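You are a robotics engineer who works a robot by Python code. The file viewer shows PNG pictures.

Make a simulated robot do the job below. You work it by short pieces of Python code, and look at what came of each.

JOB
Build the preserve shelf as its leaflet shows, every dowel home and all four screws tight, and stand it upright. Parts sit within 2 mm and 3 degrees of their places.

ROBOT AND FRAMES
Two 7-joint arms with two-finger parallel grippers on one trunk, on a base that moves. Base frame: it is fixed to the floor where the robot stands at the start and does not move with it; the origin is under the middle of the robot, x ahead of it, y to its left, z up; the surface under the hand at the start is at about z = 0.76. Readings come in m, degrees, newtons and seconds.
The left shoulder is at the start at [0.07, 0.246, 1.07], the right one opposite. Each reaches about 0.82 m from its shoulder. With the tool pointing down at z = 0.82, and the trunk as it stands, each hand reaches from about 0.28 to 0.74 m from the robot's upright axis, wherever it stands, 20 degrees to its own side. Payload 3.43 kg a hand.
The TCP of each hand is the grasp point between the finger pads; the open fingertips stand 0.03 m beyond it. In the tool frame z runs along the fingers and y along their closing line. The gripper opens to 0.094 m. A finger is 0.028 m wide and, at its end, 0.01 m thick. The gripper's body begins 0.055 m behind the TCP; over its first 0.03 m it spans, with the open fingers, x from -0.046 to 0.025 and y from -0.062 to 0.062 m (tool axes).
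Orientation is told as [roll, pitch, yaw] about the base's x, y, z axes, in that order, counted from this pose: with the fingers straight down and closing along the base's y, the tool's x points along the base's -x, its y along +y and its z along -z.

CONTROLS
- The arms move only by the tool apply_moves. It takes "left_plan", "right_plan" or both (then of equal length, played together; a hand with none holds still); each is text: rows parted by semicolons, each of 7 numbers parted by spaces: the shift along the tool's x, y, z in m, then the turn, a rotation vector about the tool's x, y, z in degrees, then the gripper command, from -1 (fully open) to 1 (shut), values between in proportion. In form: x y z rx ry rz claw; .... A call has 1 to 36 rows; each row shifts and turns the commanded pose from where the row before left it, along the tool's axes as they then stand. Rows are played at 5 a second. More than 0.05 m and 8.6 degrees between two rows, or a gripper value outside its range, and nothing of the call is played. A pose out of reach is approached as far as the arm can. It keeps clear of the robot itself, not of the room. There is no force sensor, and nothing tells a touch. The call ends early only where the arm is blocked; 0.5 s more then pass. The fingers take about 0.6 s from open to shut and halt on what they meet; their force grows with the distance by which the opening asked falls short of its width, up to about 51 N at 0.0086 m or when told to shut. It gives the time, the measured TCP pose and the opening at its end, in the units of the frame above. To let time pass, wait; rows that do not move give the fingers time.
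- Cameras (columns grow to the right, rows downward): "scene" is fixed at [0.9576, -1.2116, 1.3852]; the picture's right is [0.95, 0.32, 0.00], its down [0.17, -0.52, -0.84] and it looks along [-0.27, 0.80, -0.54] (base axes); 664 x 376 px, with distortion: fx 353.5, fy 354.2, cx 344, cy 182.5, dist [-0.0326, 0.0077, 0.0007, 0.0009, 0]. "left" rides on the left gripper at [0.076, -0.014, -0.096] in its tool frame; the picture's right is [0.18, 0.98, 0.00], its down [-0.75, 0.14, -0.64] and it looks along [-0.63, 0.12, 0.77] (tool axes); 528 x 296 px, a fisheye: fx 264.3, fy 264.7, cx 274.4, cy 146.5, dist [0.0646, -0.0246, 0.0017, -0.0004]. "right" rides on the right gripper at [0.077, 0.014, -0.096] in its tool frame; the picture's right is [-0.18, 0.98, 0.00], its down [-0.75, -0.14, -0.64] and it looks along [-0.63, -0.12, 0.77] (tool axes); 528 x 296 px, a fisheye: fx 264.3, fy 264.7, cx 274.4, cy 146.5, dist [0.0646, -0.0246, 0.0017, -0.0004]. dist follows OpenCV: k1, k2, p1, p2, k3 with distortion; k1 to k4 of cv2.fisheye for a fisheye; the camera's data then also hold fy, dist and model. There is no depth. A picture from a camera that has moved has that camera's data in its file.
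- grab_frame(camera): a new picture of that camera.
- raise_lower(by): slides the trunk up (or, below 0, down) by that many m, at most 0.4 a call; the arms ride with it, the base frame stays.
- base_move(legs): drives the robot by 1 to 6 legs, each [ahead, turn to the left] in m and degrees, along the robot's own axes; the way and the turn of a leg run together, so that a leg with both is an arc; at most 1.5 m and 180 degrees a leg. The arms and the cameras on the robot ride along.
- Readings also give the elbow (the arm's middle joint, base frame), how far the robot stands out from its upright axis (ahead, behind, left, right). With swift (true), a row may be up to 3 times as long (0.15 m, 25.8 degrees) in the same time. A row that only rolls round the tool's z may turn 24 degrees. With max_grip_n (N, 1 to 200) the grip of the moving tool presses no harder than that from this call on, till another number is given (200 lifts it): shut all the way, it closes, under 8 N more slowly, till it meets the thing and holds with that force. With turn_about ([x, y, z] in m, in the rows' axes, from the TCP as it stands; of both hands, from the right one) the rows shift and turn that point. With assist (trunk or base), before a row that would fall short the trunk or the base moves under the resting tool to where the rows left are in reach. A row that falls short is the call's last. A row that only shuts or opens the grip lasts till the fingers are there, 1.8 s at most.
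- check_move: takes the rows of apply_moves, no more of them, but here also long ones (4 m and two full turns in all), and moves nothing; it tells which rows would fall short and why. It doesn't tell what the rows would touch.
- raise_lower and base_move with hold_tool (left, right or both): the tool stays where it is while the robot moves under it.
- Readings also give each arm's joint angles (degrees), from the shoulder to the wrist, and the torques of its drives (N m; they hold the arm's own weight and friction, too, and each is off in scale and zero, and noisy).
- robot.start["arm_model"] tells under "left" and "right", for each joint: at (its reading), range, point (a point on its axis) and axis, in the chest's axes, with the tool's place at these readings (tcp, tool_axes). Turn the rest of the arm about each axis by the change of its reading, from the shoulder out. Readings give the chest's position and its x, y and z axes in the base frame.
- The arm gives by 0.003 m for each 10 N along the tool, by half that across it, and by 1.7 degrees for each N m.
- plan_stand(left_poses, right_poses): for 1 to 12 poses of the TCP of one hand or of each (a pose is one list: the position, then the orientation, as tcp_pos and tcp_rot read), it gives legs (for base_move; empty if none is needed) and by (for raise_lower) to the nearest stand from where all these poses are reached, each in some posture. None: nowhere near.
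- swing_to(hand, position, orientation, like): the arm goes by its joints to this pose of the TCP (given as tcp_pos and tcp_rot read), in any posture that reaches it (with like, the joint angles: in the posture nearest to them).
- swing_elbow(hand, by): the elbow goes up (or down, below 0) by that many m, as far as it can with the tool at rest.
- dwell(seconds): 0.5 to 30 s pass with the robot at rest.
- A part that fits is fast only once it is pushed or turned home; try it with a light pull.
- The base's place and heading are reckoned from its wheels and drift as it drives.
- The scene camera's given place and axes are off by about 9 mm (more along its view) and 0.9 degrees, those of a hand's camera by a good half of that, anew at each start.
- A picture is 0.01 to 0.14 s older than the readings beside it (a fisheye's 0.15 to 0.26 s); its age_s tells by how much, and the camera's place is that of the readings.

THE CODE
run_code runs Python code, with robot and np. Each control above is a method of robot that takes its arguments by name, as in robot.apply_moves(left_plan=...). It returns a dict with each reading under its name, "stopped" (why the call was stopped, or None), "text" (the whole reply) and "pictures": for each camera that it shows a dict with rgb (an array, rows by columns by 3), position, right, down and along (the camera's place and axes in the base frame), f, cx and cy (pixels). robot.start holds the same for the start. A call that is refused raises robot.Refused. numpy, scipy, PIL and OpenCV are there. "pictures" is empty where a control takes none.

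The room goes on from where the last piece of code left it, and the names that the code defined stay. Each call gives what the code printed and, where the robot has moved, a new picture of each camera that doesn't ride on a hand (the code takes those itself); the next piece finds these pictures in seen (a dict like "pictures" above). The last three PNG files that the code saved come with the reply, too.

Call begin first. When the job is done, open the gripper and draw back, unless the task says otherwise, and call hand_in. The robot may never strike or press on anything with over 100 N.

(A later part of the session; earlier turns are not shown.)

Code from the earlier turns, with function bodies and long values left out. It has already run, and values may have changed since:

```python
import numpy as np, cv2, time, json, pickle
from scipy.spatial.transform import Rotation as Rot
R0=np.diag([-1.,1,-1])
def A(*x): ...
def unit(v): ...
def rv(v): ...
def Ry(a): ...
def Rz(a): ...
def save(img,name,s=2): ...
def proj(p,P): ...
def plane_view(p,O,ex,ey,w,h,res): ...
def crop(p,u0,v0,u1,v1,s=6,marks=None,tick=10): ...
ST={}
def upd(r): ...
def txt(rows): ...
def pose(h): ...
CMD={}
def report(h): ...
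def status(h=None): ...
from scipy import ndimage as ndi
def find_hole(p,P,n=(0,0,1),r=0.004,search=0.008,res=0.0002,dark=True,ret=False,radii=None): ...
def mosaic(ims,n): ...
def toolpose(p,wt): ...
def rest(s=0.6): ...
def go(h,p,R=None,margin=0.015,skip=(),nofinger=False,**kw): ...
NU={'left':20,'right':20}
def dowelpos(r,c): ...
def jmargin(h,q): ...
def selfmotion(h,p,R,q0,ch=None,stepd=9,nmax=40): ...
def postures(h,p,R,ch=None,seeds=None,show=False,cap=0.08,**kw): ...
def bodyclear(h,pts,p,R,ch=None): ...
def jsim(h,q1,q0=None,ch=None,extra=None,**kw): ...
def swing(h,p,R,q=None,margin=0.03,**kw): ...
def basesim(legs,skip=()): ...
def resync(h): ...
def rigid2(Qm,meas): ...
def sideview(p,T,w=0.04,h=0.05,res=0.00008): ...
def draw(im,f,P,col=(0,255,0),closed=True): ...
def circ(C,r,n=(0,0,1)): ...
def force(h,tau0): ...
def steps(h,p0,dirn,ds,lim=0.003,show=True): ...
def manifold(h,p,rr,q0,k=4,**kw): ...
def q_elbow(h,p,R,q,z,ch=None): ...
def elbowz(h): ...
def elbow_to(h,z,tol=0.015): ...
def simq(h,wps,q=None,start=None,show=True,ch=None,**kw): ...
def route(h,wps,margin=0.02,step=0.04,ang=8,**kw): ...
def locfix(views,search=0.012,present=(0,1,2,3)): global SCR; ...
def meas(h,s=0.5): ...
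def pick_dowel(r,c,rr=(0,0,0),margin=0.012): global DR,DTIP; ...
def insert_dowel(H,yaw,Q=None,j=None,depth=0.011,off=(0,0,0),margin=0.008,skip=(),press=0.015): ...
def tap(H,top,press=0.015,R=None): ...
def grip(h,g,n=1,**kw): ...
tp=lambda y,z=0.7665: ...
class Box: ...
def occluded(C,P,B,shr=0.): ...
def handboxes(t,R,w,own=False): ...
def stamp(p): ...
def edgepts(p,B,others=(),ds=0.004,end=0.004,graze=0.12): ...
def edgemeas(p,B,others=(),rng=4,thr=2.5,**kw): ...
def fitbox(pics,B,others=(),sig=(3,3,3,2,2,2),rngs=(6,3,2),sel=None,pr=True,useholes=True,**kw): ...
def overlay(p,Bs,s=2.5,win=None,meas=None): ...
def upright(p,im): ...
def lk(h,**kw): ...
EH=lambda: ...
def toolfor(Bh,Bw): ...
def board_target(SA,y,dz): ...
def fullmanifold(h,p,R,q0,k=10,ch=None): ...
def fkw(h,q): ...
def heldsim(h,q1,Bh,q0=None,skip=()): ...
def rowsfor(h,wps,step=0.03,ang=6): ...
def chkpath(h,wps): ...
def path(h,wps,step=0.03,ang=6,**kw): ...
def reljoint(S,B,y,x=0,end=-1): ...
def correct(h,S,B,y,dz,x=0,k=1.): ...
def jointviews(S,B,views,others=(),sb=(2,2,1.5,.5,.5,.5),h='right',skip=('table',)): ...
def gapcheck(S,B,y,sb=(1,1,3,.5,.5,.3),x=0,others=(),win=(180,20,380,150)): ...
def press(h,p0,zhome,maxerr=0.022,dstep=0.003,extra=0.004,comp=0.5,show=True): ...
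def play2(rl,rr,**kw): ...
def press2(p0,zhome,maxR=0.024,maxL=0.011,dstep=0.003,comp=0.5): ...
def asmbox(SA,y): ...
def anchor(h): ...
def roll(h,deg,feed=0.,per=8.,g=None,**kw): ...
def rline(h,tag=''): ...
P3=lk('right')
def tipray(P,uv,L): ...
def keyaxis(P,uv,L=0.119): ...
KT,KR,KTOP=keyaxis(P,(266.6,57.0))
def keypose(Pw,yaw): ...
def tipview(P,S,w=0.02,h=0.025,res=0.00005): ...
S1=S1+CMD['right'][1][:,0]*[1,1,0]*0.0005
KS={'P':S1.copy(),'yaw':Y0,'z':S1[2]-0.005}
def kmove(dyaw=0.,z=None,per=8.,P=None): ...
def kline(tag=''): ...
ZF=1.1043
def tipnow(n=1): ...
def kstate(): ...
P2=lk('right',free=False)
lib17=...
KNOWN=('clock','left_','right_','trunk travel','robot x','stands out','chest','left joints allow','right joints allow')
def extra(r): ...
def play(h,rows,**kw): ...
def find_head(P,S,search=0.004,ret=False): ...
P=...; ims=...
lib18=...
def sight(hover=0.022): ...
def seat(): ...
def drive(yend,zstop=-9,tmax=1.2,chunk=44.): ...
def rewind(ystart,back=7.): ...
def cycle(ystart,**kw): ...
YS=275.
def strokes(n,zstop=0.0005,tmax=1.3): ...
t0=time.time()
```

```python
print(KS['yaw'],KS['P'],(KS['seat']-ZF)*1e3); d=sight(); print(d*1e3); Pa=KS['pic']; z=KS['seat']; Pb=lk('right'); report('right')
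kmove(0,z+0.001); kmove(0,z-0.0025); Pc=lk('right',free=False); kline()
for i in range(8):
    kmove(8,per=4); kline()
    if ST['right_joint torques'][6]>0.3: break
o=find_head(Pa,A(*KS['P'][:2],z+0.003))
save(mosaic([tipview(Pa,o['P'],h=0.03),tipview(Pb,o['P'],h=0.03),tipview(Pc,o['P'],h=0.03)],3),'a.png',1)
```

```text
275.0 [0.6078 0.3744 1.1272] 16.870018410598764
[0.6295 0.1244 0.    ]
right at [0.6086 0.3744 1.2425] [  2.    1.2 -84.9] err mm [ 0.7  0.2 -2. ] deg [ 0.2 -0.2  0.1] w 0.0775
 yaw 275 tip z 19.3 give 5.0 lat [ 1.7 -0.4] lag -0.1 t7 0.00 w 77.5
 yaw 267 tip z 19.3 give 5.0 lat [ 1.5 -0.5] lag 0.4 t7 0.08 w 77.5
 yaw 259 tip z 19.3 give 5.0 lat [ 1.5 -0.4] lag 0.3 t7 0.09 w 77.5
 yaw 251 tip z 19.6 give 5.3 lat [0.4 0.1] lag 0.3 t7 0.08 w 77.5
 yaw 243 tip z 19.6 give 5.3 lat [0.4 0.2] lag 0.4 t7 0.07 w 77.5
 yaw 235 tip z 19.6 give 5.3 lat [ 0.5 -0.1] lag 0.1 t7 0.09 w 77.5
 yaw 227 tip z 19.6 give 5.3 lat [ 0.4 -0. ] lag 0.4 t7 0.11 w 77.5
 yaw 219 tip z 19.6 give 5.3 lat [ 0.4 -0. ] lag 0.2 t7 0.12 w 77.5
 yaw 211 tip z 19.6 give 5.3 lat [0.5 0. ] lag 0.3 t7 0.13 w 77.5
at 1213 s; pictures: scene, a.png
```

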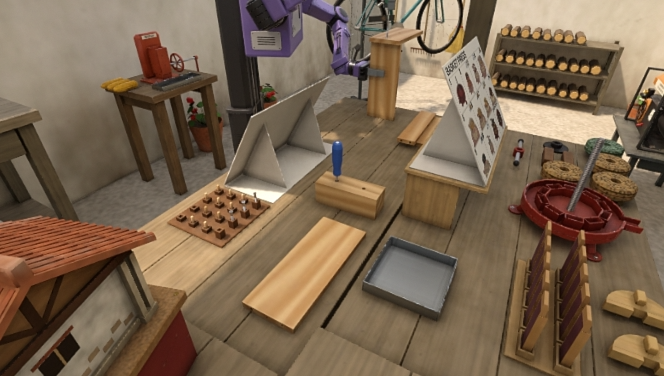

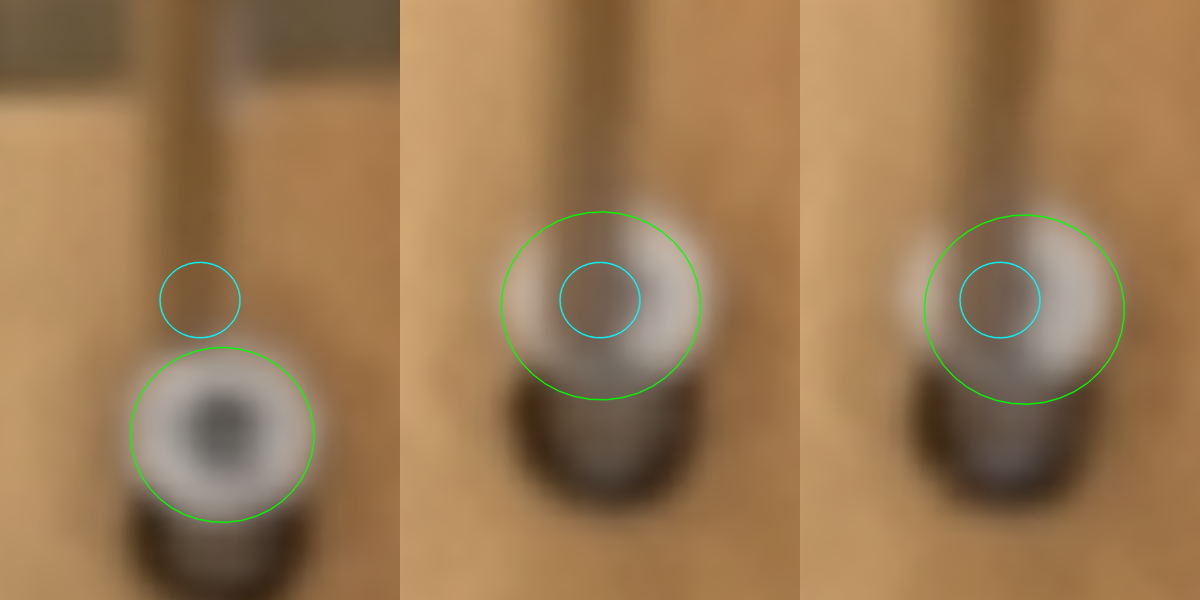

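```python
lib19 = r'''
def greenim(P):
    f=P['rgb'].astype(np.float32); g=(f[...,1]-f[...,0])/(f[...,1]+f[...,0]+10); return np.clip((g+0.02)/0.25,0,1)
def collar(P,uv0):
    "subpixel place of the collar's round end, by its green outline"
    g=greenim(P); u,v=uv0; th=np.radians(np.arange(-75,76,10.)); rs=np.arange(2,12,0.1); c=A(u,v+6.)
    pr=ndi.map_coordinates(g,[c[1]-np.outer(np.cos(th),rs),c[0]+np.outer(np.sin(th),rs)],order=3); re=[]
    for row in pr:
        lo=row[-15:].mean(); hi=row[:10].mean(); k=np.argmax(row<(lo+hi)/2); re.append(rs[k-1]+0.1*(row[k-1]-(lo+hi)/2)/(row[k-1]-row[k]+1e-9))
    return c,th,A(re)
def keyref(P,tip,top_):
    t,R=P['tool']; uv=proj(P,t+R@(top_+(tip-top_)*0.40)); g=greenim(P); u=int(round(uv[0])); v=int(uv[1])-8
    while g[v,u]<0.5: v+=1
    c,th,re=collar(P,(uv[0],v)); KREF.update(uv0=(uv[0],v),re=re,tip=tip.copy(),top=top_.copy(),cuv=A(uv[0],v+5.))
    KREF['cz']=0.036
def keytrack(P):
    global KT,KR,KTOP
    t,R=P['tool']; k=find_hole(P,t+R@KREF['top'],n=-R[:,2],r=0.0045,dark=False,search=0.003); top_=R.T@(k['P']-t)
    c,th,re=collar(P,KREF['uv0']); M=np.c_[np.sin(th),-np.cos(th)]; d=re-KREF['re']; w=np.ones(len(d))
    for i in range(5): x=np.linalg.lstsq(M*w[:,None],d*w,rcond=None)[0]; w=1/np.sqrt(1+((d-M@x)/0.15)**2)
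    cz=KREF['cz']; dc=tipray(P,KREF['cuv']+x,cz)-tipray(P,KREF['cuv'],cz); dt=top_-KREF['top']
    tip=KREF['tip']+dt+(dc-dt)*(KREF['tip'][2]+0.012)/(cz+0.012); return tip,top_,x
def setkey(tip,top_):
    global KT,KR,KTOP
    KT=tip; KTOP=top_; KR=rv(np.degrees(np.cross([0,0,1],unit(tip-top_))))
'''
open('lib19.py','w').write(lib19); exec(lib19)
KREF={}; keyref(P3,KT,KTOP); print(KREF['uv0'],np.round(KREF['re'],1))
for nm,Q in[('P3',P3),('P',P),('P2',P2),('Pa',Pa),('Pb',Pb),('Pc',Pc)]:
    tip,tp_,x=keytrack(Q); print(nm,np.round(tip*1e3,2),np.round(tp_*1e3,2),np.round(x,2))
```

```text
(np.float64(267.4586124712457), 105) [6.4 6.2 6.  6.  6.1 6.3 6.5 6.5 6.5 6.4 6.4 6.4 6.5 6.9 6.8 7.1]
P3 [ -1.65  -3.82 119.  ] [  0.64   0.58 -12.  ] [0. 0.]
P [  0.11  -3.45 119.  ] [  0.59   0.57 -12.  ] [ 0.01 -0.93]
P2 [  0.21  -3.39 119.  ] [  0.55   0.53 -12.  ] [-0.   -0.95]
Pa [  0.53  -3.34 119.  ] [  0.55   0.56 -12.  ] [ 0.01 -1.13]
Pb [  0.35  -3.4  119.  ] [  0.55   0.56 -12.  ] [-0.   -1.02]
Pc [  0.36  -3.3  119.  ] [  0.54   0.55 -12.  ] [ 0.05 -1.03]
at 1213 s; pictures: none, as the robot has not moved
```

```python
TAPS=[(0,0),(.5,0),(-.5,0),(0,.5),(0,-.5),(.5,.5),(-.5,-.5),(.5,-.5),(-.5,.5),(1,0),(-1,0),(0,1),(0,-1)]
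def tapseat(taps=TAPS,show=False):
    z=KS['seat']; P0=KS['P'].copy(); Rk=Rz(KS['yaw'])@R0
    for k,(a,b) in enumerate(taps):
        kmove(0,z+0.0045,P=P0+Rk@A(a,b,0)*1e-3); rest(0.5); kmove(0,z+0.001); kmove(0,z-0.002); kmove(-4,per=4); kmove(8,per=4); kmove(-4,per=4); tip=tipnow(); e=tip[2]-z
        if show: print(' tap',(a,b),'%.1f'%(e*1e3))
        if e<-0.0017: raise RuntimeError('key too low')
        if e<0.0014: return (a,b)
        kmove(0,z+0.0045)
    kmove(0,z+0.006,P=P0); return None
z=KS['seat']; kmove(0,z+0.006); kmove(KS['yaw']-YS); d=sight(); print(d*1e3,KS['P'])
r_=tapseat(show=True); print(r_)
if r_ is not None:
    Ps=lk('right',free=False); t,R=Ps['tool']; Sh=t+R@(KT-[0,0,0.003]); o=find_head(Ps,Sh,search=0.002,ret=True); print('head in tool',R.T@(o['P']-t)*1e3,KT*1e3,o['r'],o['e']); save(mosaic([o['im'],tipview(Ps,o['P'],h=0.03)],2),'a.png',1)
```

```text
[ 0.2054 -0.0044  0.    ] [0.608  0.3747 1.1257]
 tap (0, 0) 2.9
 tap (0.5, 0) 3.4
 tap (-0.5, 0) 2.9
 tap (0, 0.5) 3.2
 tap (0, -0.5) 3.6
 tap (0.5, 0.5) 3.9
 tap (-0.5, -0.5) 3.9
 tap (0.5, -0.5) 3.1
 tap (-0.5, 0.5) 2.6
 tap (1, 0) 3.5
 tap (-1, 0) 3.5
 tap (0, 1) 2.7
 tap (0, -1) 2.5
None
at 1298 s; pictures: scene
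```

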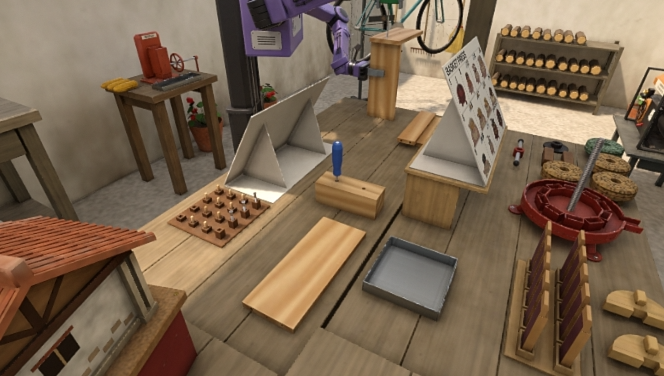

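```python
Phead=A(*KS['P'][:2],KS['seat']+0.003)
kmove(0,Phead[2]+0.02); kmove(0,P=Phead+[0,-0.05,0]); kmove(0,ZF-0.052); Pq=lk('right'); o=find_head(Pq,Phead,ret=True); print((o['P']-Phead)*1e3,o['r'])
im1=plane_view(Pq,o['P'],[0,-1,0],[-1,0,0],0.016,0.016,0.00003)
kmove(0,Phead[2]+0.03); kmove(KS['yaw']-90,per=8.4); pose0=CMD['right']
go('right',[0.60,0.33,1.30],Rz(100)@Ry(-35)@R0); Pt=lk('right')
im2=tipview(Pt,Phead,h=0.03); im3=crop(Pt,252,45,282,110,9)[::-1,::-1]
go('right',*pose0)
save(mosaic([im1,im2,im3],3),'a.png',1)
```

```text
[-0.4383  0.0096  0.    ] 0.005389392587951775
at 1323 s; pictures: scene, a.png
```

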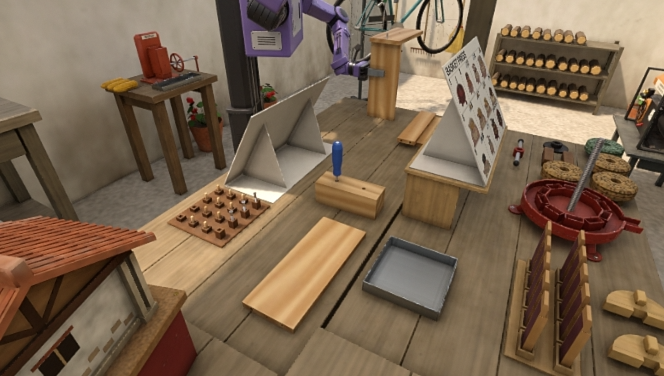

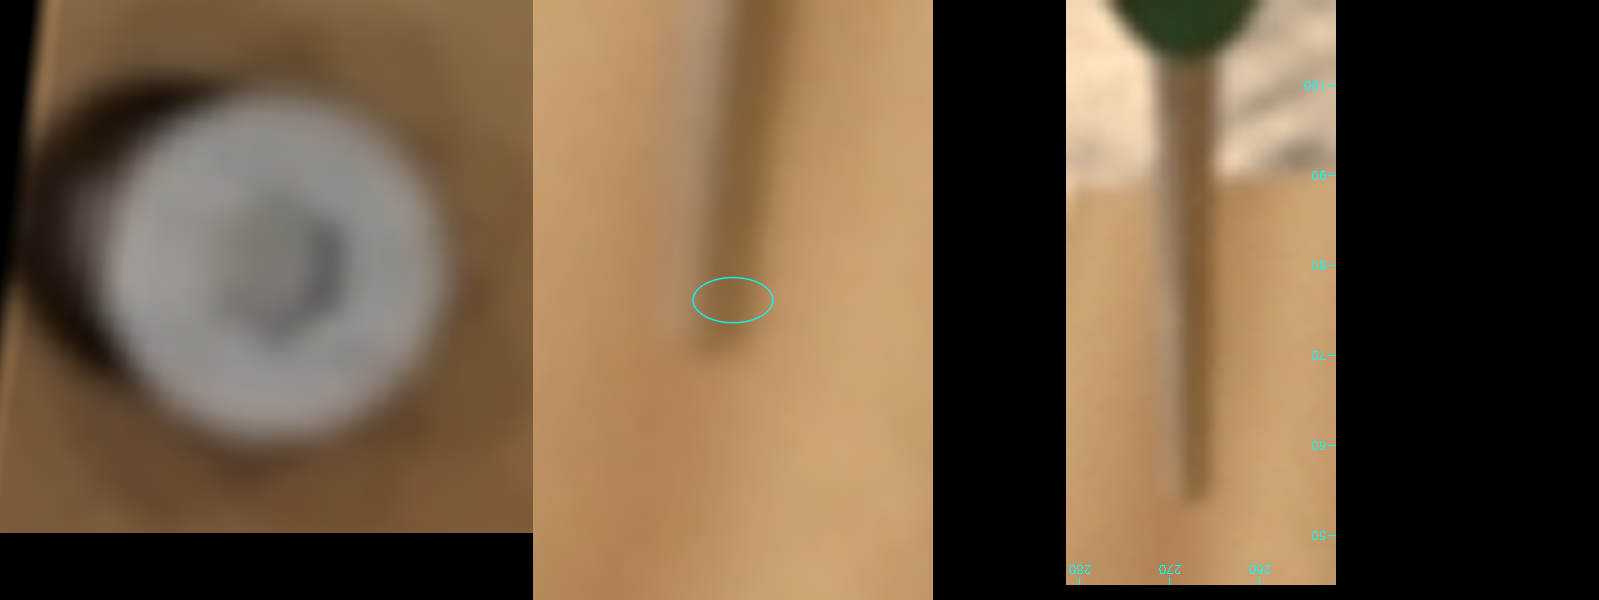

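```python
rest(); status(); print(KS['yaw'],KS['P'],KS['z']); print('direct',tipray(Pt,(268.1,55.9),0.119)*1e3,'tracked',keytrack(Pt)[0]*1e3)
TP=[]
for p,R in[([0.73,0.30,1.28],Rz(90)@Ry(-35)@R0),([0.73,0.30,1.28],Rz(105)@Ry(-50)@R0)]:
    go('right',p,R); TP.append(lk('right')); print(keytrack(TP[-1])[0]*1e3)
go('right',*pose0)
save(mosaic([crop(Q,252,45,282,110,12,tick=5) for Q in TP],2),'a.png',1)
```

```text
left [0.5869 0.3764 0.9643] [-161.9   89.5   15.8] w 0.0201 q [62.6, 45.0, 66.8, 119.4, -75.4, 75.6, 95.7] el [0.2437 0.64   1.1164]
right [0.6083 0.3257 1.2719] [ 1.4  0.8 90.3] w 0.0775 q [148.1, 4.4, 51.4, 77.6, 6.6, -104.0, 14.7] el [0.5005 0.0078 1.4694]
chest [0.1807 0.138  1.2286] base [0.1978, 0.1089, 15.8]
90.0 [0.608  0.3247 1.1542] 1.1541700184105987
direct [ -0.8573  -2.188  119.    ] tracked [ -1.3578  -2.9979 119.    ]
[ -1.7642  -2.8743 119.    ]
[ -1.4021  -2.7808 119.    ]
at 1331 s; pictures: scene, a.png
```

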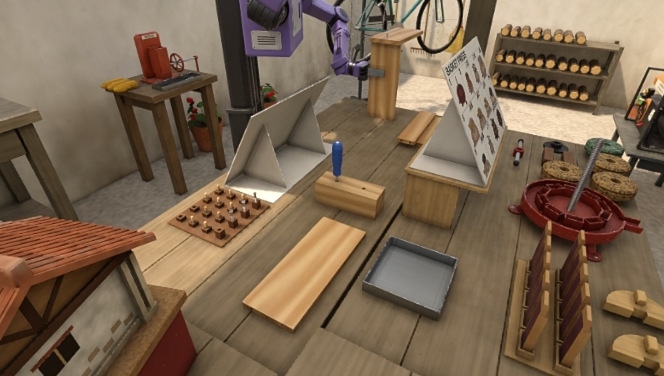

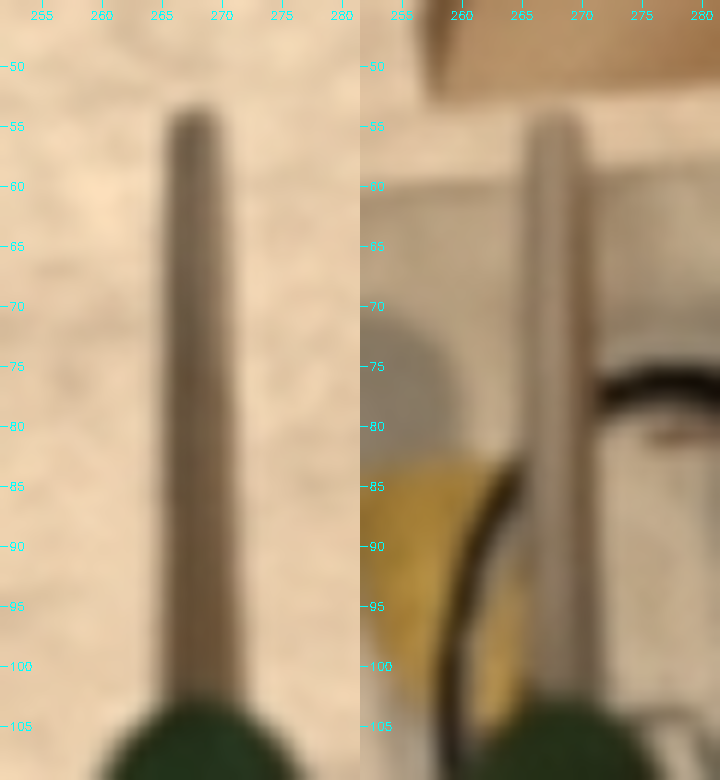

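```python
lib20 = r'''
def tipdark(P,uv0,show=False):
    "the key's tip against a brighter ground: middle of the shaft and its end"
    g=P['rgb'].astype(np.float32); g=(g[...,0]+g[...,1])/2; u0,v0=uv0; us=np.arange(-7,7.01,0.1)
    def cross(x,y,lvl):
        k=np.argmax(y<lvl); return x[k-1]+(x[k]-x[k-1])*(y[k-1]-lvl)/(y[k-1]-y[k]+1e-9)
    pr=np.mean([ndi.map_coordinates(g,[np.full(len(us),v0+dv),u0+us],order=3) for dv in np.arange(2,9.)],0)
    i=len(us)//2; L=pr[:15].mean(); Rr=pr[-15:].mean(); lo=pr[i-25:i+25].min()
    gl=np.gradient(pr); a=us[np.argmin(gl[:i])]; b=us[i+np.argmax(gl[i:])]
    wl=np.maximum(-gl-0.5*(-gl[:i]).max(),0)*(np.abs(us-a)<1.5); wr=np.maximum(gl-0.5*gl[i:].max(),0)*(np.abs(us-b)<1.5)
    a=(wl*us).sum()/wl.sum(); b=(wr*us).sum()/wr.sum(); u=u0+(a+b)/2
    vs=np.arange(-8,6,0.1); pv=np.mean([ndi.map_coordinates(g,[v0+vs,np.full(len(vs),u+du)],order=3) for du in(-.7,0,.7)],0)
    gv=-np.gradient(pv); w=np.maximum(gv-0.5*gv.max(),0)*(np.abs(vs-vs[gv.argmax()])<1.5); ve=v0+(w*vs).sum()/w.sum()
    if show: print('shaft width %.1f px, contrast %.0f/%.0f/%.0f, u %.2f end %.2f'%(b-a,L,lo,Rr,u,ve))
    return u,ve,b-a
def keyfrom(P,u,ve,L=0.119,dv=1.9):
    t,R=P['tool']; k=find_hole(P,t+R@KTOP,n=-R[:,2],r=0.0045,dark=False,search=0.003); setkey(tipray(P,(u,ve+dv),L),R.T@(k['P']-t)); print('tip',np.round(KT*1e3,2),'top',np.round(KTOP*1e3,2))
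'''
open('lib20.py','w').write(lib20); exec(lib20)
u,ve,_=tipdark(TP[0],(267.8,55.3),True); tipdark(Pt,(267.8,55.3),True); keyfrom(TP[0],u,ve)
path('right',[keypose(A(*KS['P'][:2],KS['z']),KS['yaw'])]); anchor('right')
kmove(0,P=A(0.6078,0.3747,0)); kmove(KS['yaw']-272,per=8.4); d=sight(0.028); print(d*1e3,KS['P']); tipdark(KS['pic'],(u,ve+2),True); SREF=KS['pic']
r_=tapseat(TAPS[:5],show=True); print(r_)
if r_ is not None:
    Ps=lk('right',free=False); t,R=Ps['tool']; Sh=t+R@(KT-[0,0,0.003]); o=find_head(Ps,Sh,search=0.002,ret=True); print('head in tool',R.T@(o['P']-t)*1e3,KT*1e3,o['r'],o['e']); save(mosaic([o['im'],tipview(Ps,o['P'],h=0.03),tipview(SREF,o['P'],h=0.03)],3),'a.png',1)
status('right')
```

```text
shaft width 4.9 px, contrast 228/106/215, u 267.78 end 53.66
shaft width 3.5 px, contrast 176/118/164, u 266.99 end 53.69
tip [ -0.51  -2.39 119.  ] top [  0.6    0.55 -12.  ]
[1.0208 0.6849 0.    ] [0.6084 0.3754 1.1257]
shaft width 4.0 px, contrast 146/101/156, u 267.35 end 49.12
 tap (0, 0) 0.5
(0, 0)
head in tool [ -0.3926  -2.2677 116.0041] [ -0.5105  -2.3931 119.    ] 0.005174662916454232 0.00030141952336679465
right [0.6086 0.3736 1.2409] [  1.5   0.4 -88.1] w 0.0775 q [106.7, 5.8, 102.5, 72.1, -27.0, -137.9, -125.8] el [0.5958 0.0529 1.3196]
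chest [0.18   0.1375 1.2305] base [0.1978, 0.1089, 15.8]
at 1349 s; pictures: scene, a.png
```

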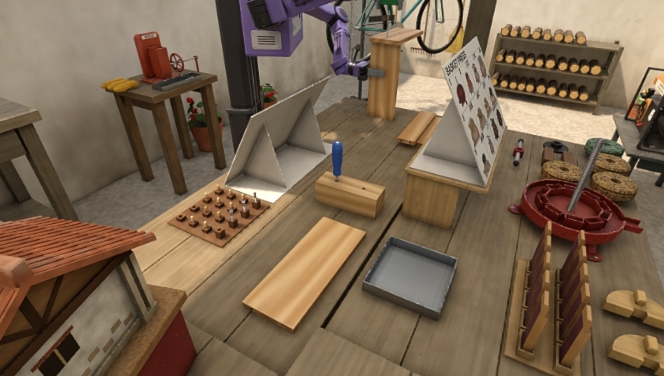

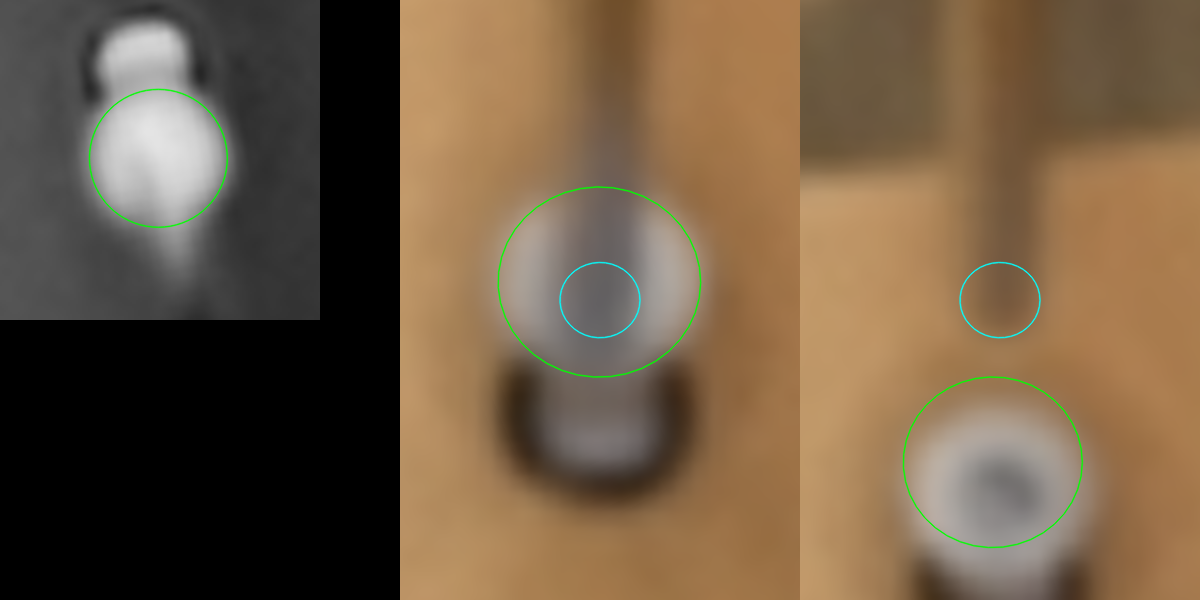

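```python
lib21 = r'''
def retip():
    "while seated: the head's middle is the key's axis"
    Ps=lk('right',free=False); t,R=Ps['tool']; o=find_head(Ps,t+R@(KT-[0,0,0.003]),search=0.002); tip=R.T@(o['P']-t); tip[2]=KT[2]; d=tip-KT
    k=find_hole(Ps,t+R@KTOP,n=-R[:,2],r=0.0045,dark=False,search=0.003); KS['spic']=Ps
    if np.linalg.norm(d)<0.002 and 0.0045<o['r']<0.0057 and o['e']<0.0007: return KT+0.8*d,R.T@(k['P']-t)
    print('  retip doubtful',d*1e3,o['r'],o['e']); return KT,KTOP
def rewind(ystart,back=8.):
    z=KS['seat']; kmove(-back,z-0.001,per=4); nk=retip(); kmove(0,z+0.009); d=nk[0]-KT; setkey(*nk); KS['dtip']=d; kmove(KS['yaw']-ystart,per=8.4)
def sweepseat():
    z=KS['seat']; y0=KS['yaw']; rest(0.5); kmove(0,z+0.001); kmove(0,z-0.002)
    for i in range(9):
        e=tipnow()[2]-z
        if e<-0.0019: raise RuntimeError('key too low %.1f'%(e*1e3))
        if e<0.0014 or ST['right_joint torques'][6]>0.28: print('  seated after turn',i*8,'at %.1f'%(e*1e3)); return True
        if i<8: kmove(8,per=4)
    kmove(0,z+0.006); kmove(KS['yaw']-y0); return False
def engage():
    d=sight(0.026); r_=tapseat(TAPS[:1])
    if r_ is None:
        d=sight(0.026)
        if not sweepseat():
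            sight(0.026); r_=tapseat(TAPS[1:9]); print('  tap',r_)
            if r_ is None: raise RuntimeError('not seated')
def cycle(ystart,**kw):
    rewind(ystart); engage(); print('  dtip',np.round(KS['dtip'][:2]*1e3,1),end=' '); return drive(ystart-308,**kw)
'''
open('lib21.py','w').write(lib21); exec(lib21)
YS=272.; t0=time.time(); print(drive(YS-308)); strokes(4); print(time.time()-t0); status()
```

```text
stroke 308 deg tip z 14.4 (vs model 0.1) lat [ 0.4 -1.2] t7 0.47 0.61 0.61 0.48 0.58 0.61 0.58 lag 1.1 w 77.5
(np.float64(0.00013243284003374076), np.float64(0.58), 0.58)
  dtip [0.3 0.2] stroke 308 deg tip z 12.2 (vs model 0.8) lat [ 0.7 -1.4] t7 0.64 0.58 0.64 0.66 0.71 0.66 0.68 lag 1.3 w 77.5
  dtip [0.4 0. ] stroke 308 deg tip z 9.5 (vs model -0.3) lat [ 0.9 -0.7] t7 0.58 0.77 0.74 0.75 0.78 0.82 0.74 lag 1.4 w 77.5
  dtip [0.3 0. ] stroke 308 deg tip z 7.0 (vs model 0.3) lat [ 0.6 -0.7] t7 0.79 0.71 0.78 0.69 0.78 0.87 0.90 lag 2.0 w 77.5
  dtip [0.2 0. ] stroke 308 deg tip z 4.7 (vs model 0.4) lat [ 0.5 -0. ] t7 0.67 0.81 0.95 0.86 0.85 0.91 0.89 lag 2.1 w 77.5
370.81765818595886
left [0.5866 0.3751 0.9634] [-177.2   89.6   -0.7] w 0.0199 q [63.2, 45.4, 66.4, 119.3, -75.4, 73.8, 97.4] el [0.2444 0.6414 1.1165]
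right [0.6083 0.375  1.2287] [  1.3  -0.2 -33.9] w 0.0775 q [150.7, -10.8, 38.0, 73.2, 16.3, -90.9, 125.6] el [0.4595 0.0722 1.4624]
chest [0.1801 0.1376 1.2275] base [0.1978, 0.1089, 15.8]
at 1489 s; pictures: scene
```

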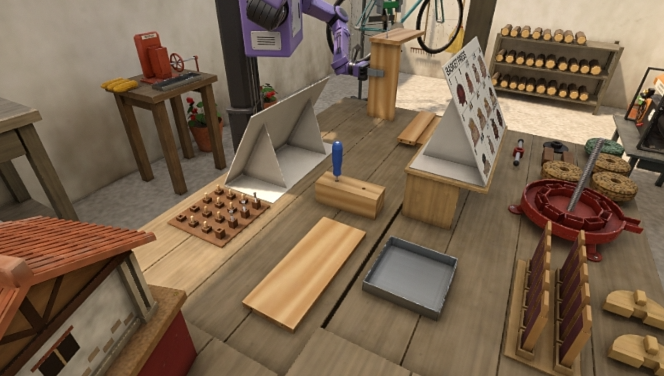

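```python
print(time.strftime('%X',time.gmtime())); strokes(2,zstop=-0.001,tmax=1.4); print(KT*1e3,KTOP*1e3); report('left')
P2=lk('right',free=False); save(crop(P2,200,30,340,190,4)[::-1,::-1],'a.png',1)
```

```text
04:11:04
  dtip [0.1 0. ] stroke 308 deg tip z 1.9 (vs model -0.5) lat [ 0.9 -0.3] t7 0.93 0.99 1.06 0.99 0.97 1.01 0.96 lag 2.1 w 77.5
Traceback (most recent call last):
  File "code123", line 2, in <module>
    print(time.strftime('%X',time.gmtime())); strokes(2,zstop=-0.001,tmax=1.4); print(KT*1e3,KTOP*1e3); report('left')
                                              ~~~~~~~^^^^^^^^^^^^^^^^^^^^^^^^^
  File "code115", line 4, in strokes
    dz,tm,tl=cycle(YS,zstop=zstop,tmax=tmax)
             ~~~~~^^^^^^^^^^^^^^^^^^^^^^^^^^
RuntimeError: sight [-0.0001 -0.0003  0.    ] r 0.0054 slip 0.0000 e [ 0.0002  0.     -0.0021]
at 1534 s; pictures: scene
```

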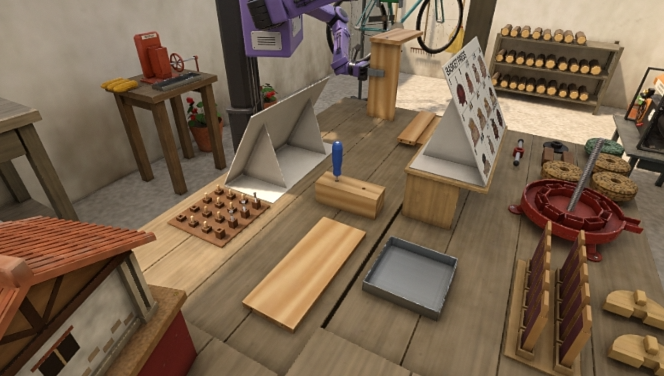

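```python
report('right'); status('right'); print(KS['yaw'],KS['z']-ZF,NU); print([l for l in ST['text'].split('\n') if 'allow' in l or 'trunk' in l])
for i in range(3): kmove(0,KS['z']+0.002); t,R=meas('right'); print((t-CMD['right'][0])*1e3)
```

```text
right at [0.6086 0.375  1.2471] [  1.4   0.1 -87.9] err mm [ 0.8  0.6 -5.9] deg [ 0.1 -0.2  0.1] w 0.0775
right [0.6086 0.375  1.2471] [  1.4   0.1 -87.9] w 0.0775 q [106.5, 4.6, 104.6, 70.1, -25.0, -142.2, -123.2] el [0.5977 0.0602 1.3136]
chest [0.1806 0.1389 1.2277] base [0.1978, 0.1089, 15.8]
272.0 0.030851124942288255 {'left': 22, 'right': 34}
["right joints allow a turn about the tool's z of: [300.0, -60.0]", 'trunk travel left (down, up): [-0.809, 0.031]']
[ 1.206   0.381  -5.0503]
[ 0.8922  0.4168 -5.674 ]
[ 0.5288  0.5666 -4.9781]
at 1538 s; pictures: scene
```

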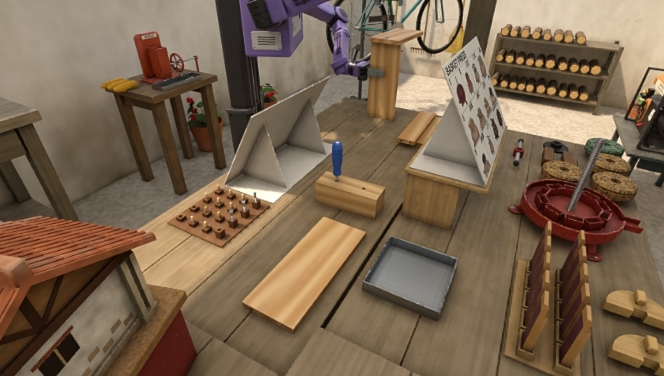

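```python
lib22 = r'''
def kanchor():
    CMD['right']=keypose(A(*KS['P'][:2],KS['z']),KS['yaw']); anchor('right')
def sight(hover=0.026):
    "hover over the screw, find its head, centre the key on it"
    zh=KS['seat']+0.003; kmove(0,zh+hover)
    for k in range(3):
        P=lk('right'); e=toolpose(P,(0,1,1))[0]-CMD['right'][0]
        if np.linalg.norm(e)<0.0019: break
        print('  re-anchor, off by',np.round(e*1e3,1)); kanchor()
    Sh=A(*KS['P'][:2],zh); o=find_head(P,Sh,search=0.005); d=o['P']-Sh; e=P['tool'][0]-CMD['right'][0]
    t,R=P['tool']; k=find_hole(P,t+R@KTOP,n=-R[:,2],r=0.0045,dark=False,search=0.003); slip=np.linalg.norm(R.T@(k['P']-t)-KTOP)
    if np.linalg.norm(d)>0.0035 or not 0.0044<o['r']<0.0059 or slip>0.0008 or np.linalg.norm(e)>0.002: raise RuntimeError('sight %s r %.4f slip %.4f e %s'%(d,o['r'],slip,e))
    kmove(0,zh+0.0015,P=Sh+0.7*(d-0.5*e)); KS['pic']=P; return d
'''
open('lib22.py','w').write(lib22); exec(lib22)
engage(); print(drive(YS-308,zstop=-0.001,tmax=1.4)); report('left'); report('right')
P2=lk('right',free=False); save(crop(P2,200,30,340,190,4)[::-1,::-1],'a.png',1)
```

```text
re-anchor, off by [ 0.6  0.4 -4.1]
stroke 308 deg tip z -0.6 (vs model 0.3) lat [ 0.3 -1.4] t7 1.06 1.08 0.95 1.09 1.00 1.09 1.09 lag 2.0 w 77.5
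(np.float64(0.0002874882795495764), np.float64(1.08), 1.09)
left at [0.5861 0.3745 0.9625] [152.3  89.5 -31.6] err mm [-2.2 -1.9  0.5] deg [-0.3 -0.4 -1.5] w 0.0199
right at [0.6093 0.3745 1.2229] [  1.2  -0.1 -34. ] err mm [ 0.6 -1.2  3.3] deg [-0.  -0.1  2. ] w 0.0775
at 1561 s; pictures: scene, a.png
```

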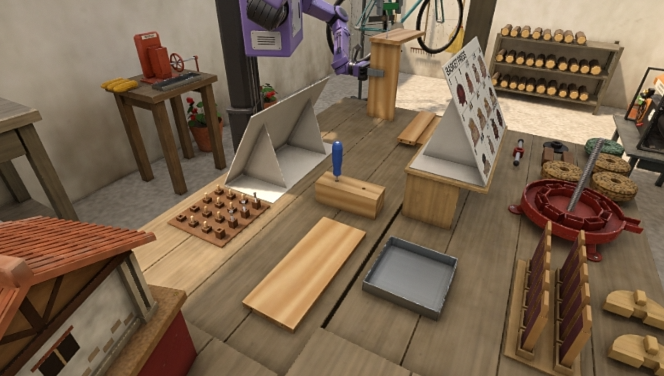

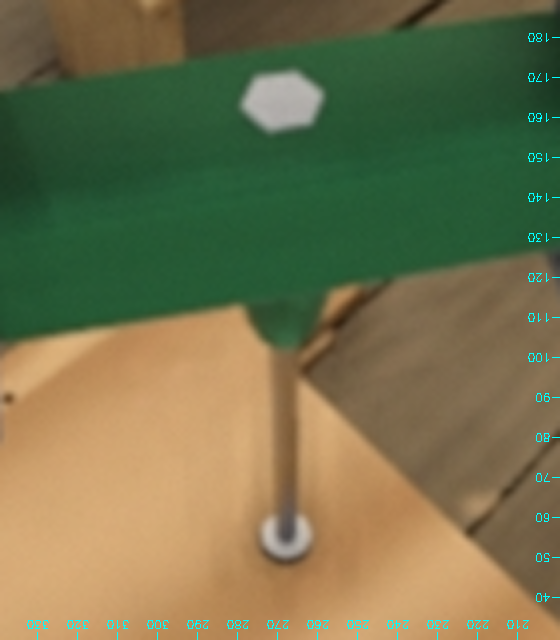

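```python
def finish(yend,tstop,step=12.):
    log=[]
    while KS['yaw']>yend+0.1:
        d=min(step,KS['yaw']-yend); KS['seat']-=0.003*d/360; kmove(d,KS['seat']-0.0035,per=6); tip,lag,t7=kstate()
        la=Rot.from_matrix(pose('left')[1]@CMD['left'][1].T).as_rotvec(degrees=True)[2]
        log.append('%.0f:%.2f/%.1f/%.1f'%(KS['yaw'],t7,lag,la))
        if t7>tstop: break
    print(' '.join(log)); print('tip z %.1f model %.1f w %.1f'%((tipnow()[2]-ZF)*1e3,(KS['seat']-ZF)*1e3,ST['right_width']*1e3)); return t7
rewind(YS,back=10); engage(); t7=finish(YS-308,1.5,step=16)
```

```text
Traceback (most recent call last):
  File "code126", line 10, in <module>
    rewind(YS,back=10); engage(); t7=finish(YS-308,1.5,step=16)
                        ~~~~~~^^
RuntimeError: sight [ 0.0007 -0.0005  0.    ] r 0.0051 slip 0.0041 e [ 0.     -0.0004 -0.0002]
at 1573 s; pictures: scene
```

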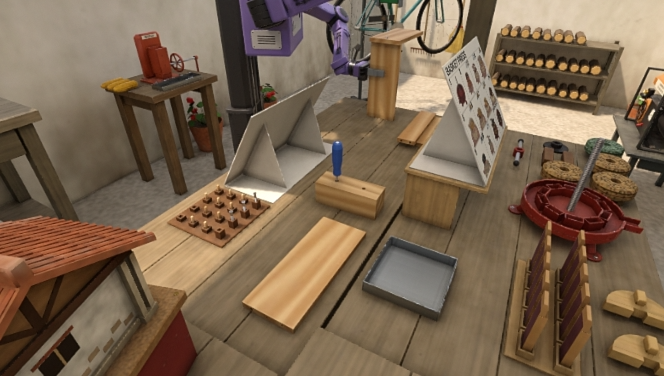

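```python
Pn=lk('right'); report('right'); report('left'); print(KS['yaw'],KS['z']-ZF,KT,KTOP)
for nm,Q in[('before',P2),('seated',KS['spic']),('now',Pn)]:
    t,R=Q['tool']; k=find_hole(Q,t+R@A(0,0,-0.012),n=-R[:,2],r=0.0045,dark=False,search=0.007); print(nm,R.T@(k['P']-t)*1e3,k['r'])
save(mosaic([crop(Q,170,20,360,200,2.8)[::-1,::-1] for Q in(P2,KS['spic'],Pn)],3),'a.png',1)
```

```text
right at [0.6077 0.3747 1.2507] [  1.1  -0.2 -88.1] err mm [-0.5 -0.5 -0.8] deg [-0.2  0.  -0.1] w 0.0775
left at [0.587  0.3758 0.9616] [155.4  89.5 -27. ] err mm [-1.3 -0.6 -0.4] deg [-0.2 -0.4  0. ] w 0.0199
272.0 0.028428202415396564 [ 0.0005 -0.0021  0.119 ] [ 0.0005  0.0005 -0.012 ]
before [  0.5509   0.5113 -12.    ] 0.004166542053613248
seated [  0.5511   0.5048 -12.    ] 0.0041713550706115226
now [  4.5472   1.2588 -12.    ] 0.00394866043099111
at 1574 s; pictures: scene, a.png
```

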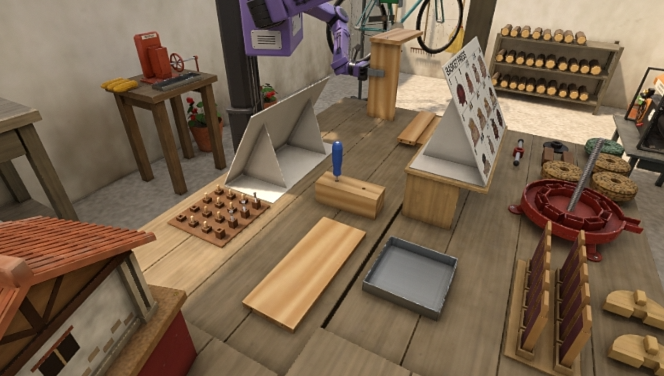

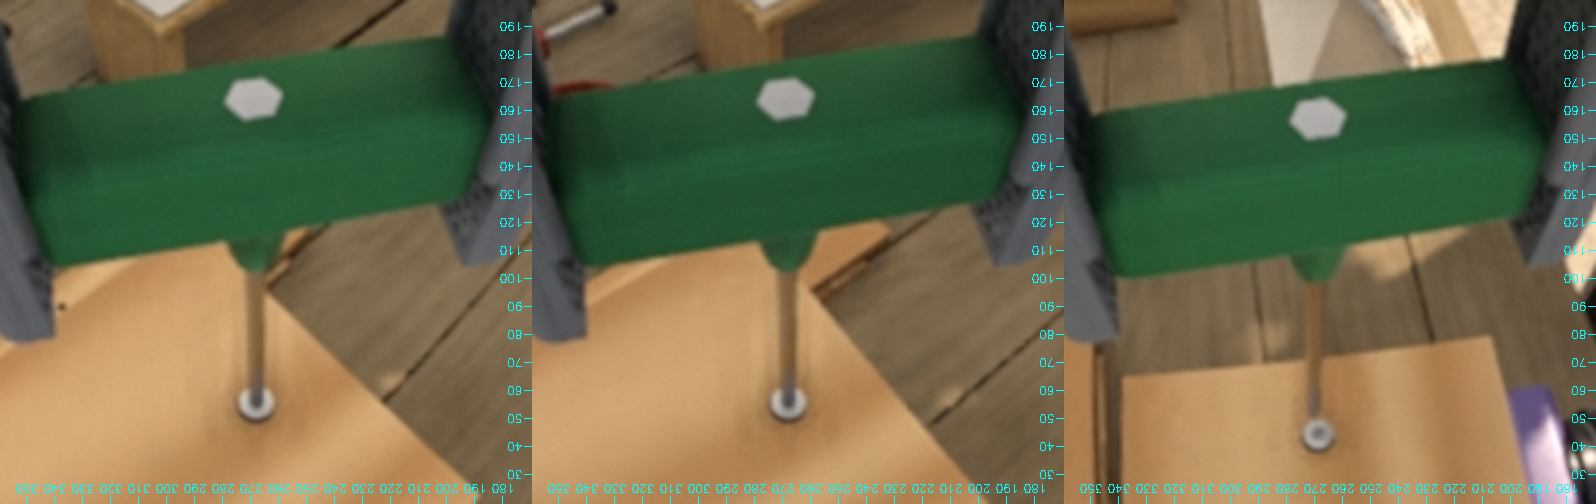

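```python
def keyslide(P,x0=0.00055):
    t,R=P['tool']; k=find_hole(P,t+R@KTOP,n=-R[:,2],r=0.0045,dark=False,search=0.007); a=R.T@(k['P']-t); c=R.T@(P['position']-t)
    return c+(a-c)*(x0-c[0])/(a[0]-c[0])
def floortip(L=None):
    "measure the tip against the bright floor and come back"
    y0=KS['yaw']; z0=KS['z']; kmove(0,max(z0,ZF+0.05)); kmove(KS['yaw']-90,per=8.4); pose0=CMD['right']; t=pose0[0]
    go('right',[0.73,0.30,1.28],Rz(90)@Ry(-35)@R0); P=lk('right'); go('right',*pose0)
    L=KT[2] if L is None else L; uv=proj(P,P['tool'][0]+P['tool'][1]@A(KT[0],KT[1],L)); u,ve,w=tipdark(P,uv,True); u,ve,w=tipdark(P,(u,ve+1.9),True); keyfrom(P,u,ve,L)
    kmove(KS['yaw']-y0,per=8.4); return P
tp_=keyslide(Pn); print(tp_*1e3); s_=tp_[2]-KTOP[2]
CMDold=CMD['right']; setkey(KT+[0,0,s_],tp_); KS['z']-=s_
Pf=floortip(); save(crop(Pf,252,40,282,110,9,tick=5),'a.png',1)
```

```text
[ 0.55    0.3916 -7.5263]
shaft width 4.9 px, contrast 203/97/191, u 270.23 end 51.05
shaft width 4.9 px, contrast 207/97/195, u 270.24 end 51.04
tip [ -0.2   -0.29 123.47] top [ 0.64  0.38 -7.53]
at 1591 s; pictures: scene, a.png
```

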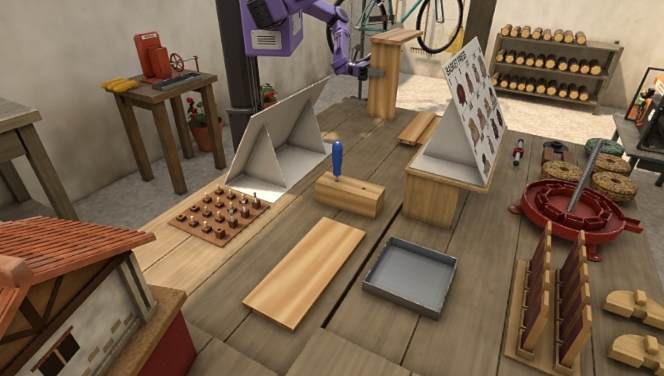

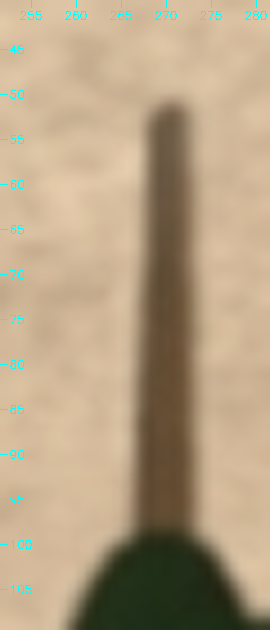

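```python
engage(); print(KS['yaw']); log=[]
for d in [2]*8+[-2]*14:
    kmove(d,per=2); tip,lag,t7=kstate(); log.append('%.0f:%.2f/%.1f'%(KS['yaw'],t7,lag))
    if d<0 and t7<-0.35: break
print(' '.join(log)); print((tipnow()[2]-ZF)*1e3)
```

```text
272.0
270:0.09/0.3 268:0.13/0.5 266:0.40/1.5 264:0.89/2.3 262:1.06/2.5 260:1.06/2.4 258:1.12/2.2 256:1.04/2.2 258:0.34/0.9 260:-0.01/0.5 262:0.04/0.3 264:-0.04/-0.0 266:-0.19/-0.2 268:-0.61/-0.9
-0.21449321705580005
at 1609 s; pictures: scene
```

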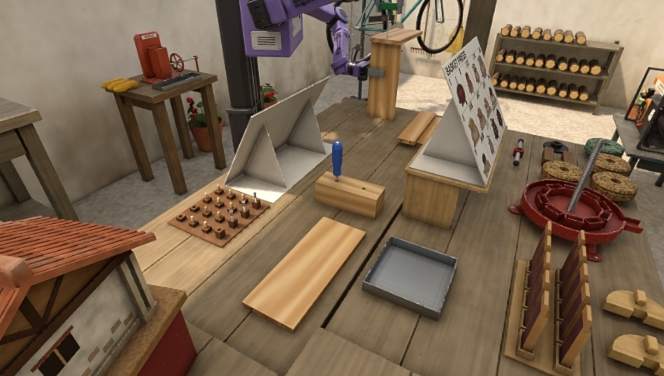

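```python
lib23 = r'''
def unload():
    "turn back to the middle of the free play; gives the angle"
    t7=max(0.1,ST['right_joint torques'][6]); b=2.7+3.3*t7; kmove(-b,KS['seat']-0.001,per=3); tot=b
    for i in range(5):
        tip,lag,t7=kstate()
        if abs(t7)<0.17: break
        d=np.sign(t7)*(1.5+2*abs(t7)); kmove(-d,per=3); tot+=d
    return tot
def liftout():
    z=KS['seat']
    for dz in(0.002,0.005,0.009):
        kmove(0,z+dz); e=tipnow(0)[2]-KS['z']
        if e<-0.0028:
            print('  key sticks, wiggling',round(e*1e3,1))
            for d in(2,-4,5,-6,3):
                kmove(d,per=2)
                if tipnow(0)[2]-KS['z']>-0.002: break
            else: raise RuntimeError('key stuck')
def rewind(ystart=None,span=300.):
    b=unload(); nk=retip(); liftout(); d=nk[0]-KT; setkey(*nk); KS['dtip']=d; kmove(-span,per=8.4)
def cycle(yend,**kw):
    rewind(); engage(); print('  dtip',np.round(KS['dtip'][:2]*1e3,1),'start %.0f'%KS['yaw'],end=' '); return drive(yend,**kw)
def strokes(n,zstop=0.0005,tmax=1.3,yend=-34):
    for k in range(n):
        dz,tm,tl=cycle(yend,zstop=zstop,tmax=tmax)
        if abs(dz)>0.0016 or tm<0.15 or tl>tmax or KS['seat']-ZF<zstop: break
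'''
open('lib23.py','w').write(lib23); exec(lib23)
kmove(12,per=4); t7=finish(-34,1.5,step=16)
```

```text
240:1.02/2.3/-1.1 224:1.13/2.3/-1.3 208:1.12/2.3/-1.2 192:1.14/2.3/-1.5 176:1.07/2.1/-1.4 160:1.18/2.4/-1.5 144:1.13/2.5/-1.6 128:1.14/2.3/-1.5 112:1.16/2.6/-1.5 96:1.22/2.7/-1.5 80:1.12/2.3/-1.6 64:1.06/2.6/-1.6 48:1.12/2.3/-1.4 32:1.19/2.5/-1.4 16:1.20/3.0/-1.6 0:1.18/2.5/-1.5 -16:1.15/2.5/-1.6 -32:1.12/2.5/-1.6 -34:1.18/2.7/-1.7
tip z -1.9 model -3.0 w 77.1
at 1633 s; pictures: scene
```

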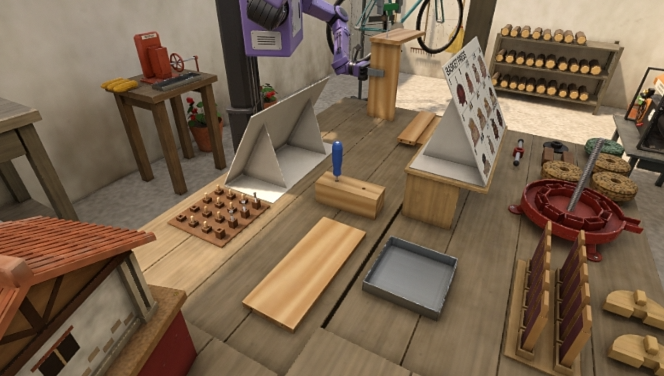

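```python
rewind(); print(KS['dtip']*1e3,KS['yaw']); engage(); t7=finish(-34,1.45,step=10)
P2=lk('right',free=False); save(crop(P2,170,20,360,200,4)[::-1,::-1],'a.png',1)
```

```text
[0.1746 0.09   0.    ] 272.561
263:1.18/2.7/-1.4 253:1.17/2.3/-1.7 243:1.02/2.2/-1.6 233:1.22/2.3/-1.4 223:1.07/2.5/-1.6 213:1.13/2.4/-1.6 203:1.20/2.4/-1.7 193:1.47/3.1/-1.8
tip z -3.0 model -3.7 w 77.1
at 1662 s; pictures: scene, a.png
```

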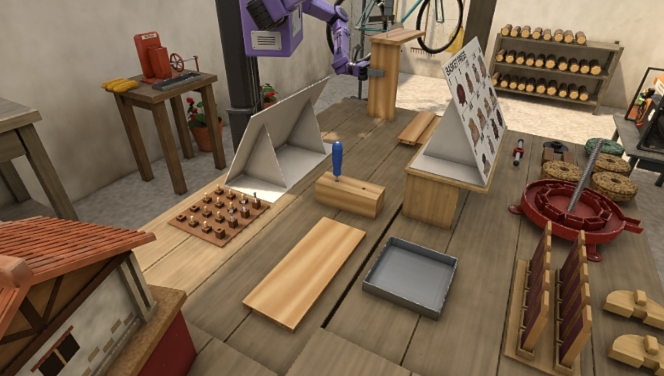

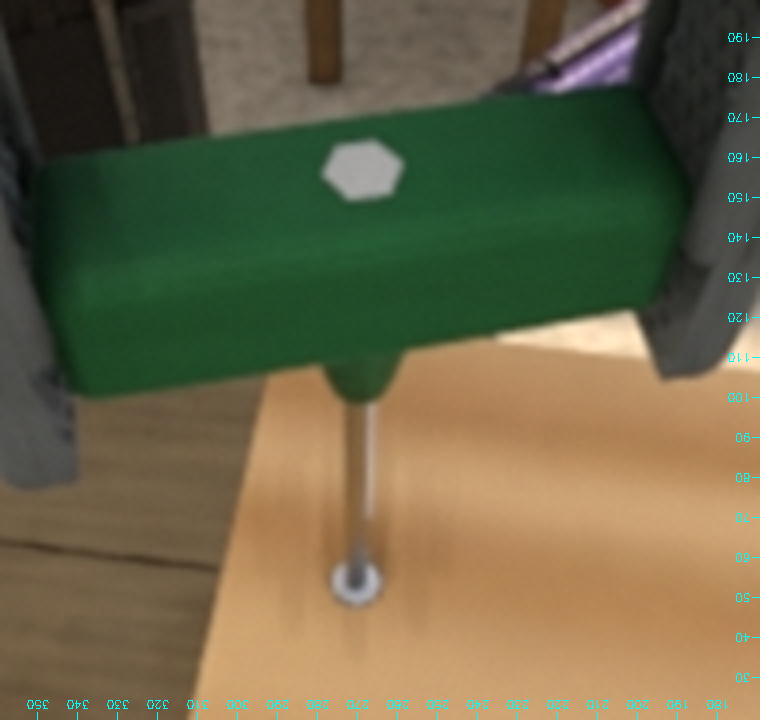

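```python
t7=finish(150,2.0,step=3); report('left')
```

```text
190:1.44/3.2/-1.8 187:1.27/2.6/-1.9 184:1.44/3.1/-2.1 181:1.47/2.8/-1.9 178:1.44/3.0/-2.0 175:1.39/3.2/-2.1 172:1.38/2.9/-2.2 169:1.31/2.7/-2.2 166:1.35/3.0/-2.0 163:1.52/2.8/-2.0 160:1.33/2.9/-1.9 157:1.46/2.7/-2.0 154:1.35/3.2/-2.0 151:1.48/3.0/-1.9 150:1.43/2.9/-2.0
tip z -3.9 model -4.0 w 77.1
left at [0.5871 0.3747 0.9628] [171.9  89.8 -12.5] err mm [-1.3 -1.7  0.8] deg [-0.  -0.2 -2. ] w 0.0199
at 1674 s; pictures: scene
```

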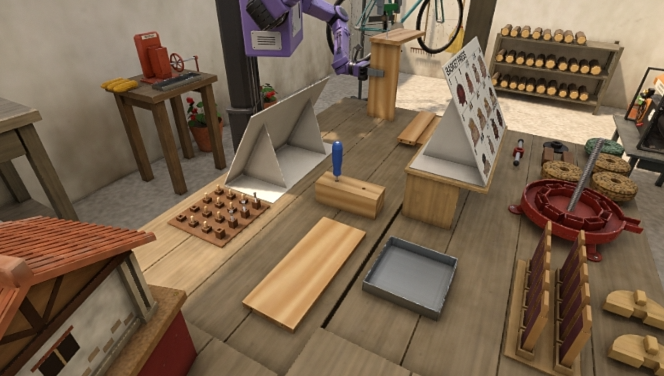

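```python
t7=finish(40,1.9,step=5); report('left'); P2=lk('right',free=False); save(crop(P2,170,20,360,200,3)[::-1,::-1],'a.png',1)
```

```text
145:1.44/2.9/-2.0 140:1.41/3.2/-2.0 135:1.37/2.7/-2.0 130:1.38/3.0/-2.1 125:1.45/3.0/-2.2 120:1.38/2.9/-2.1 115:1.52/3.1/-2.0 110:1.72/3.3/-2.4 105:1.95/3.7/-2.6
tip z -3.6 model -4.4 w 76.9
left at [0.5869 0.3746 0.9629] [168.1  89.8 -16.9] err mm [-1.4 -1.8  0.9] deg [-0.1 -0.2 -2.6] w 0.0199
at 1682 s; pictures: scene, a.png
```

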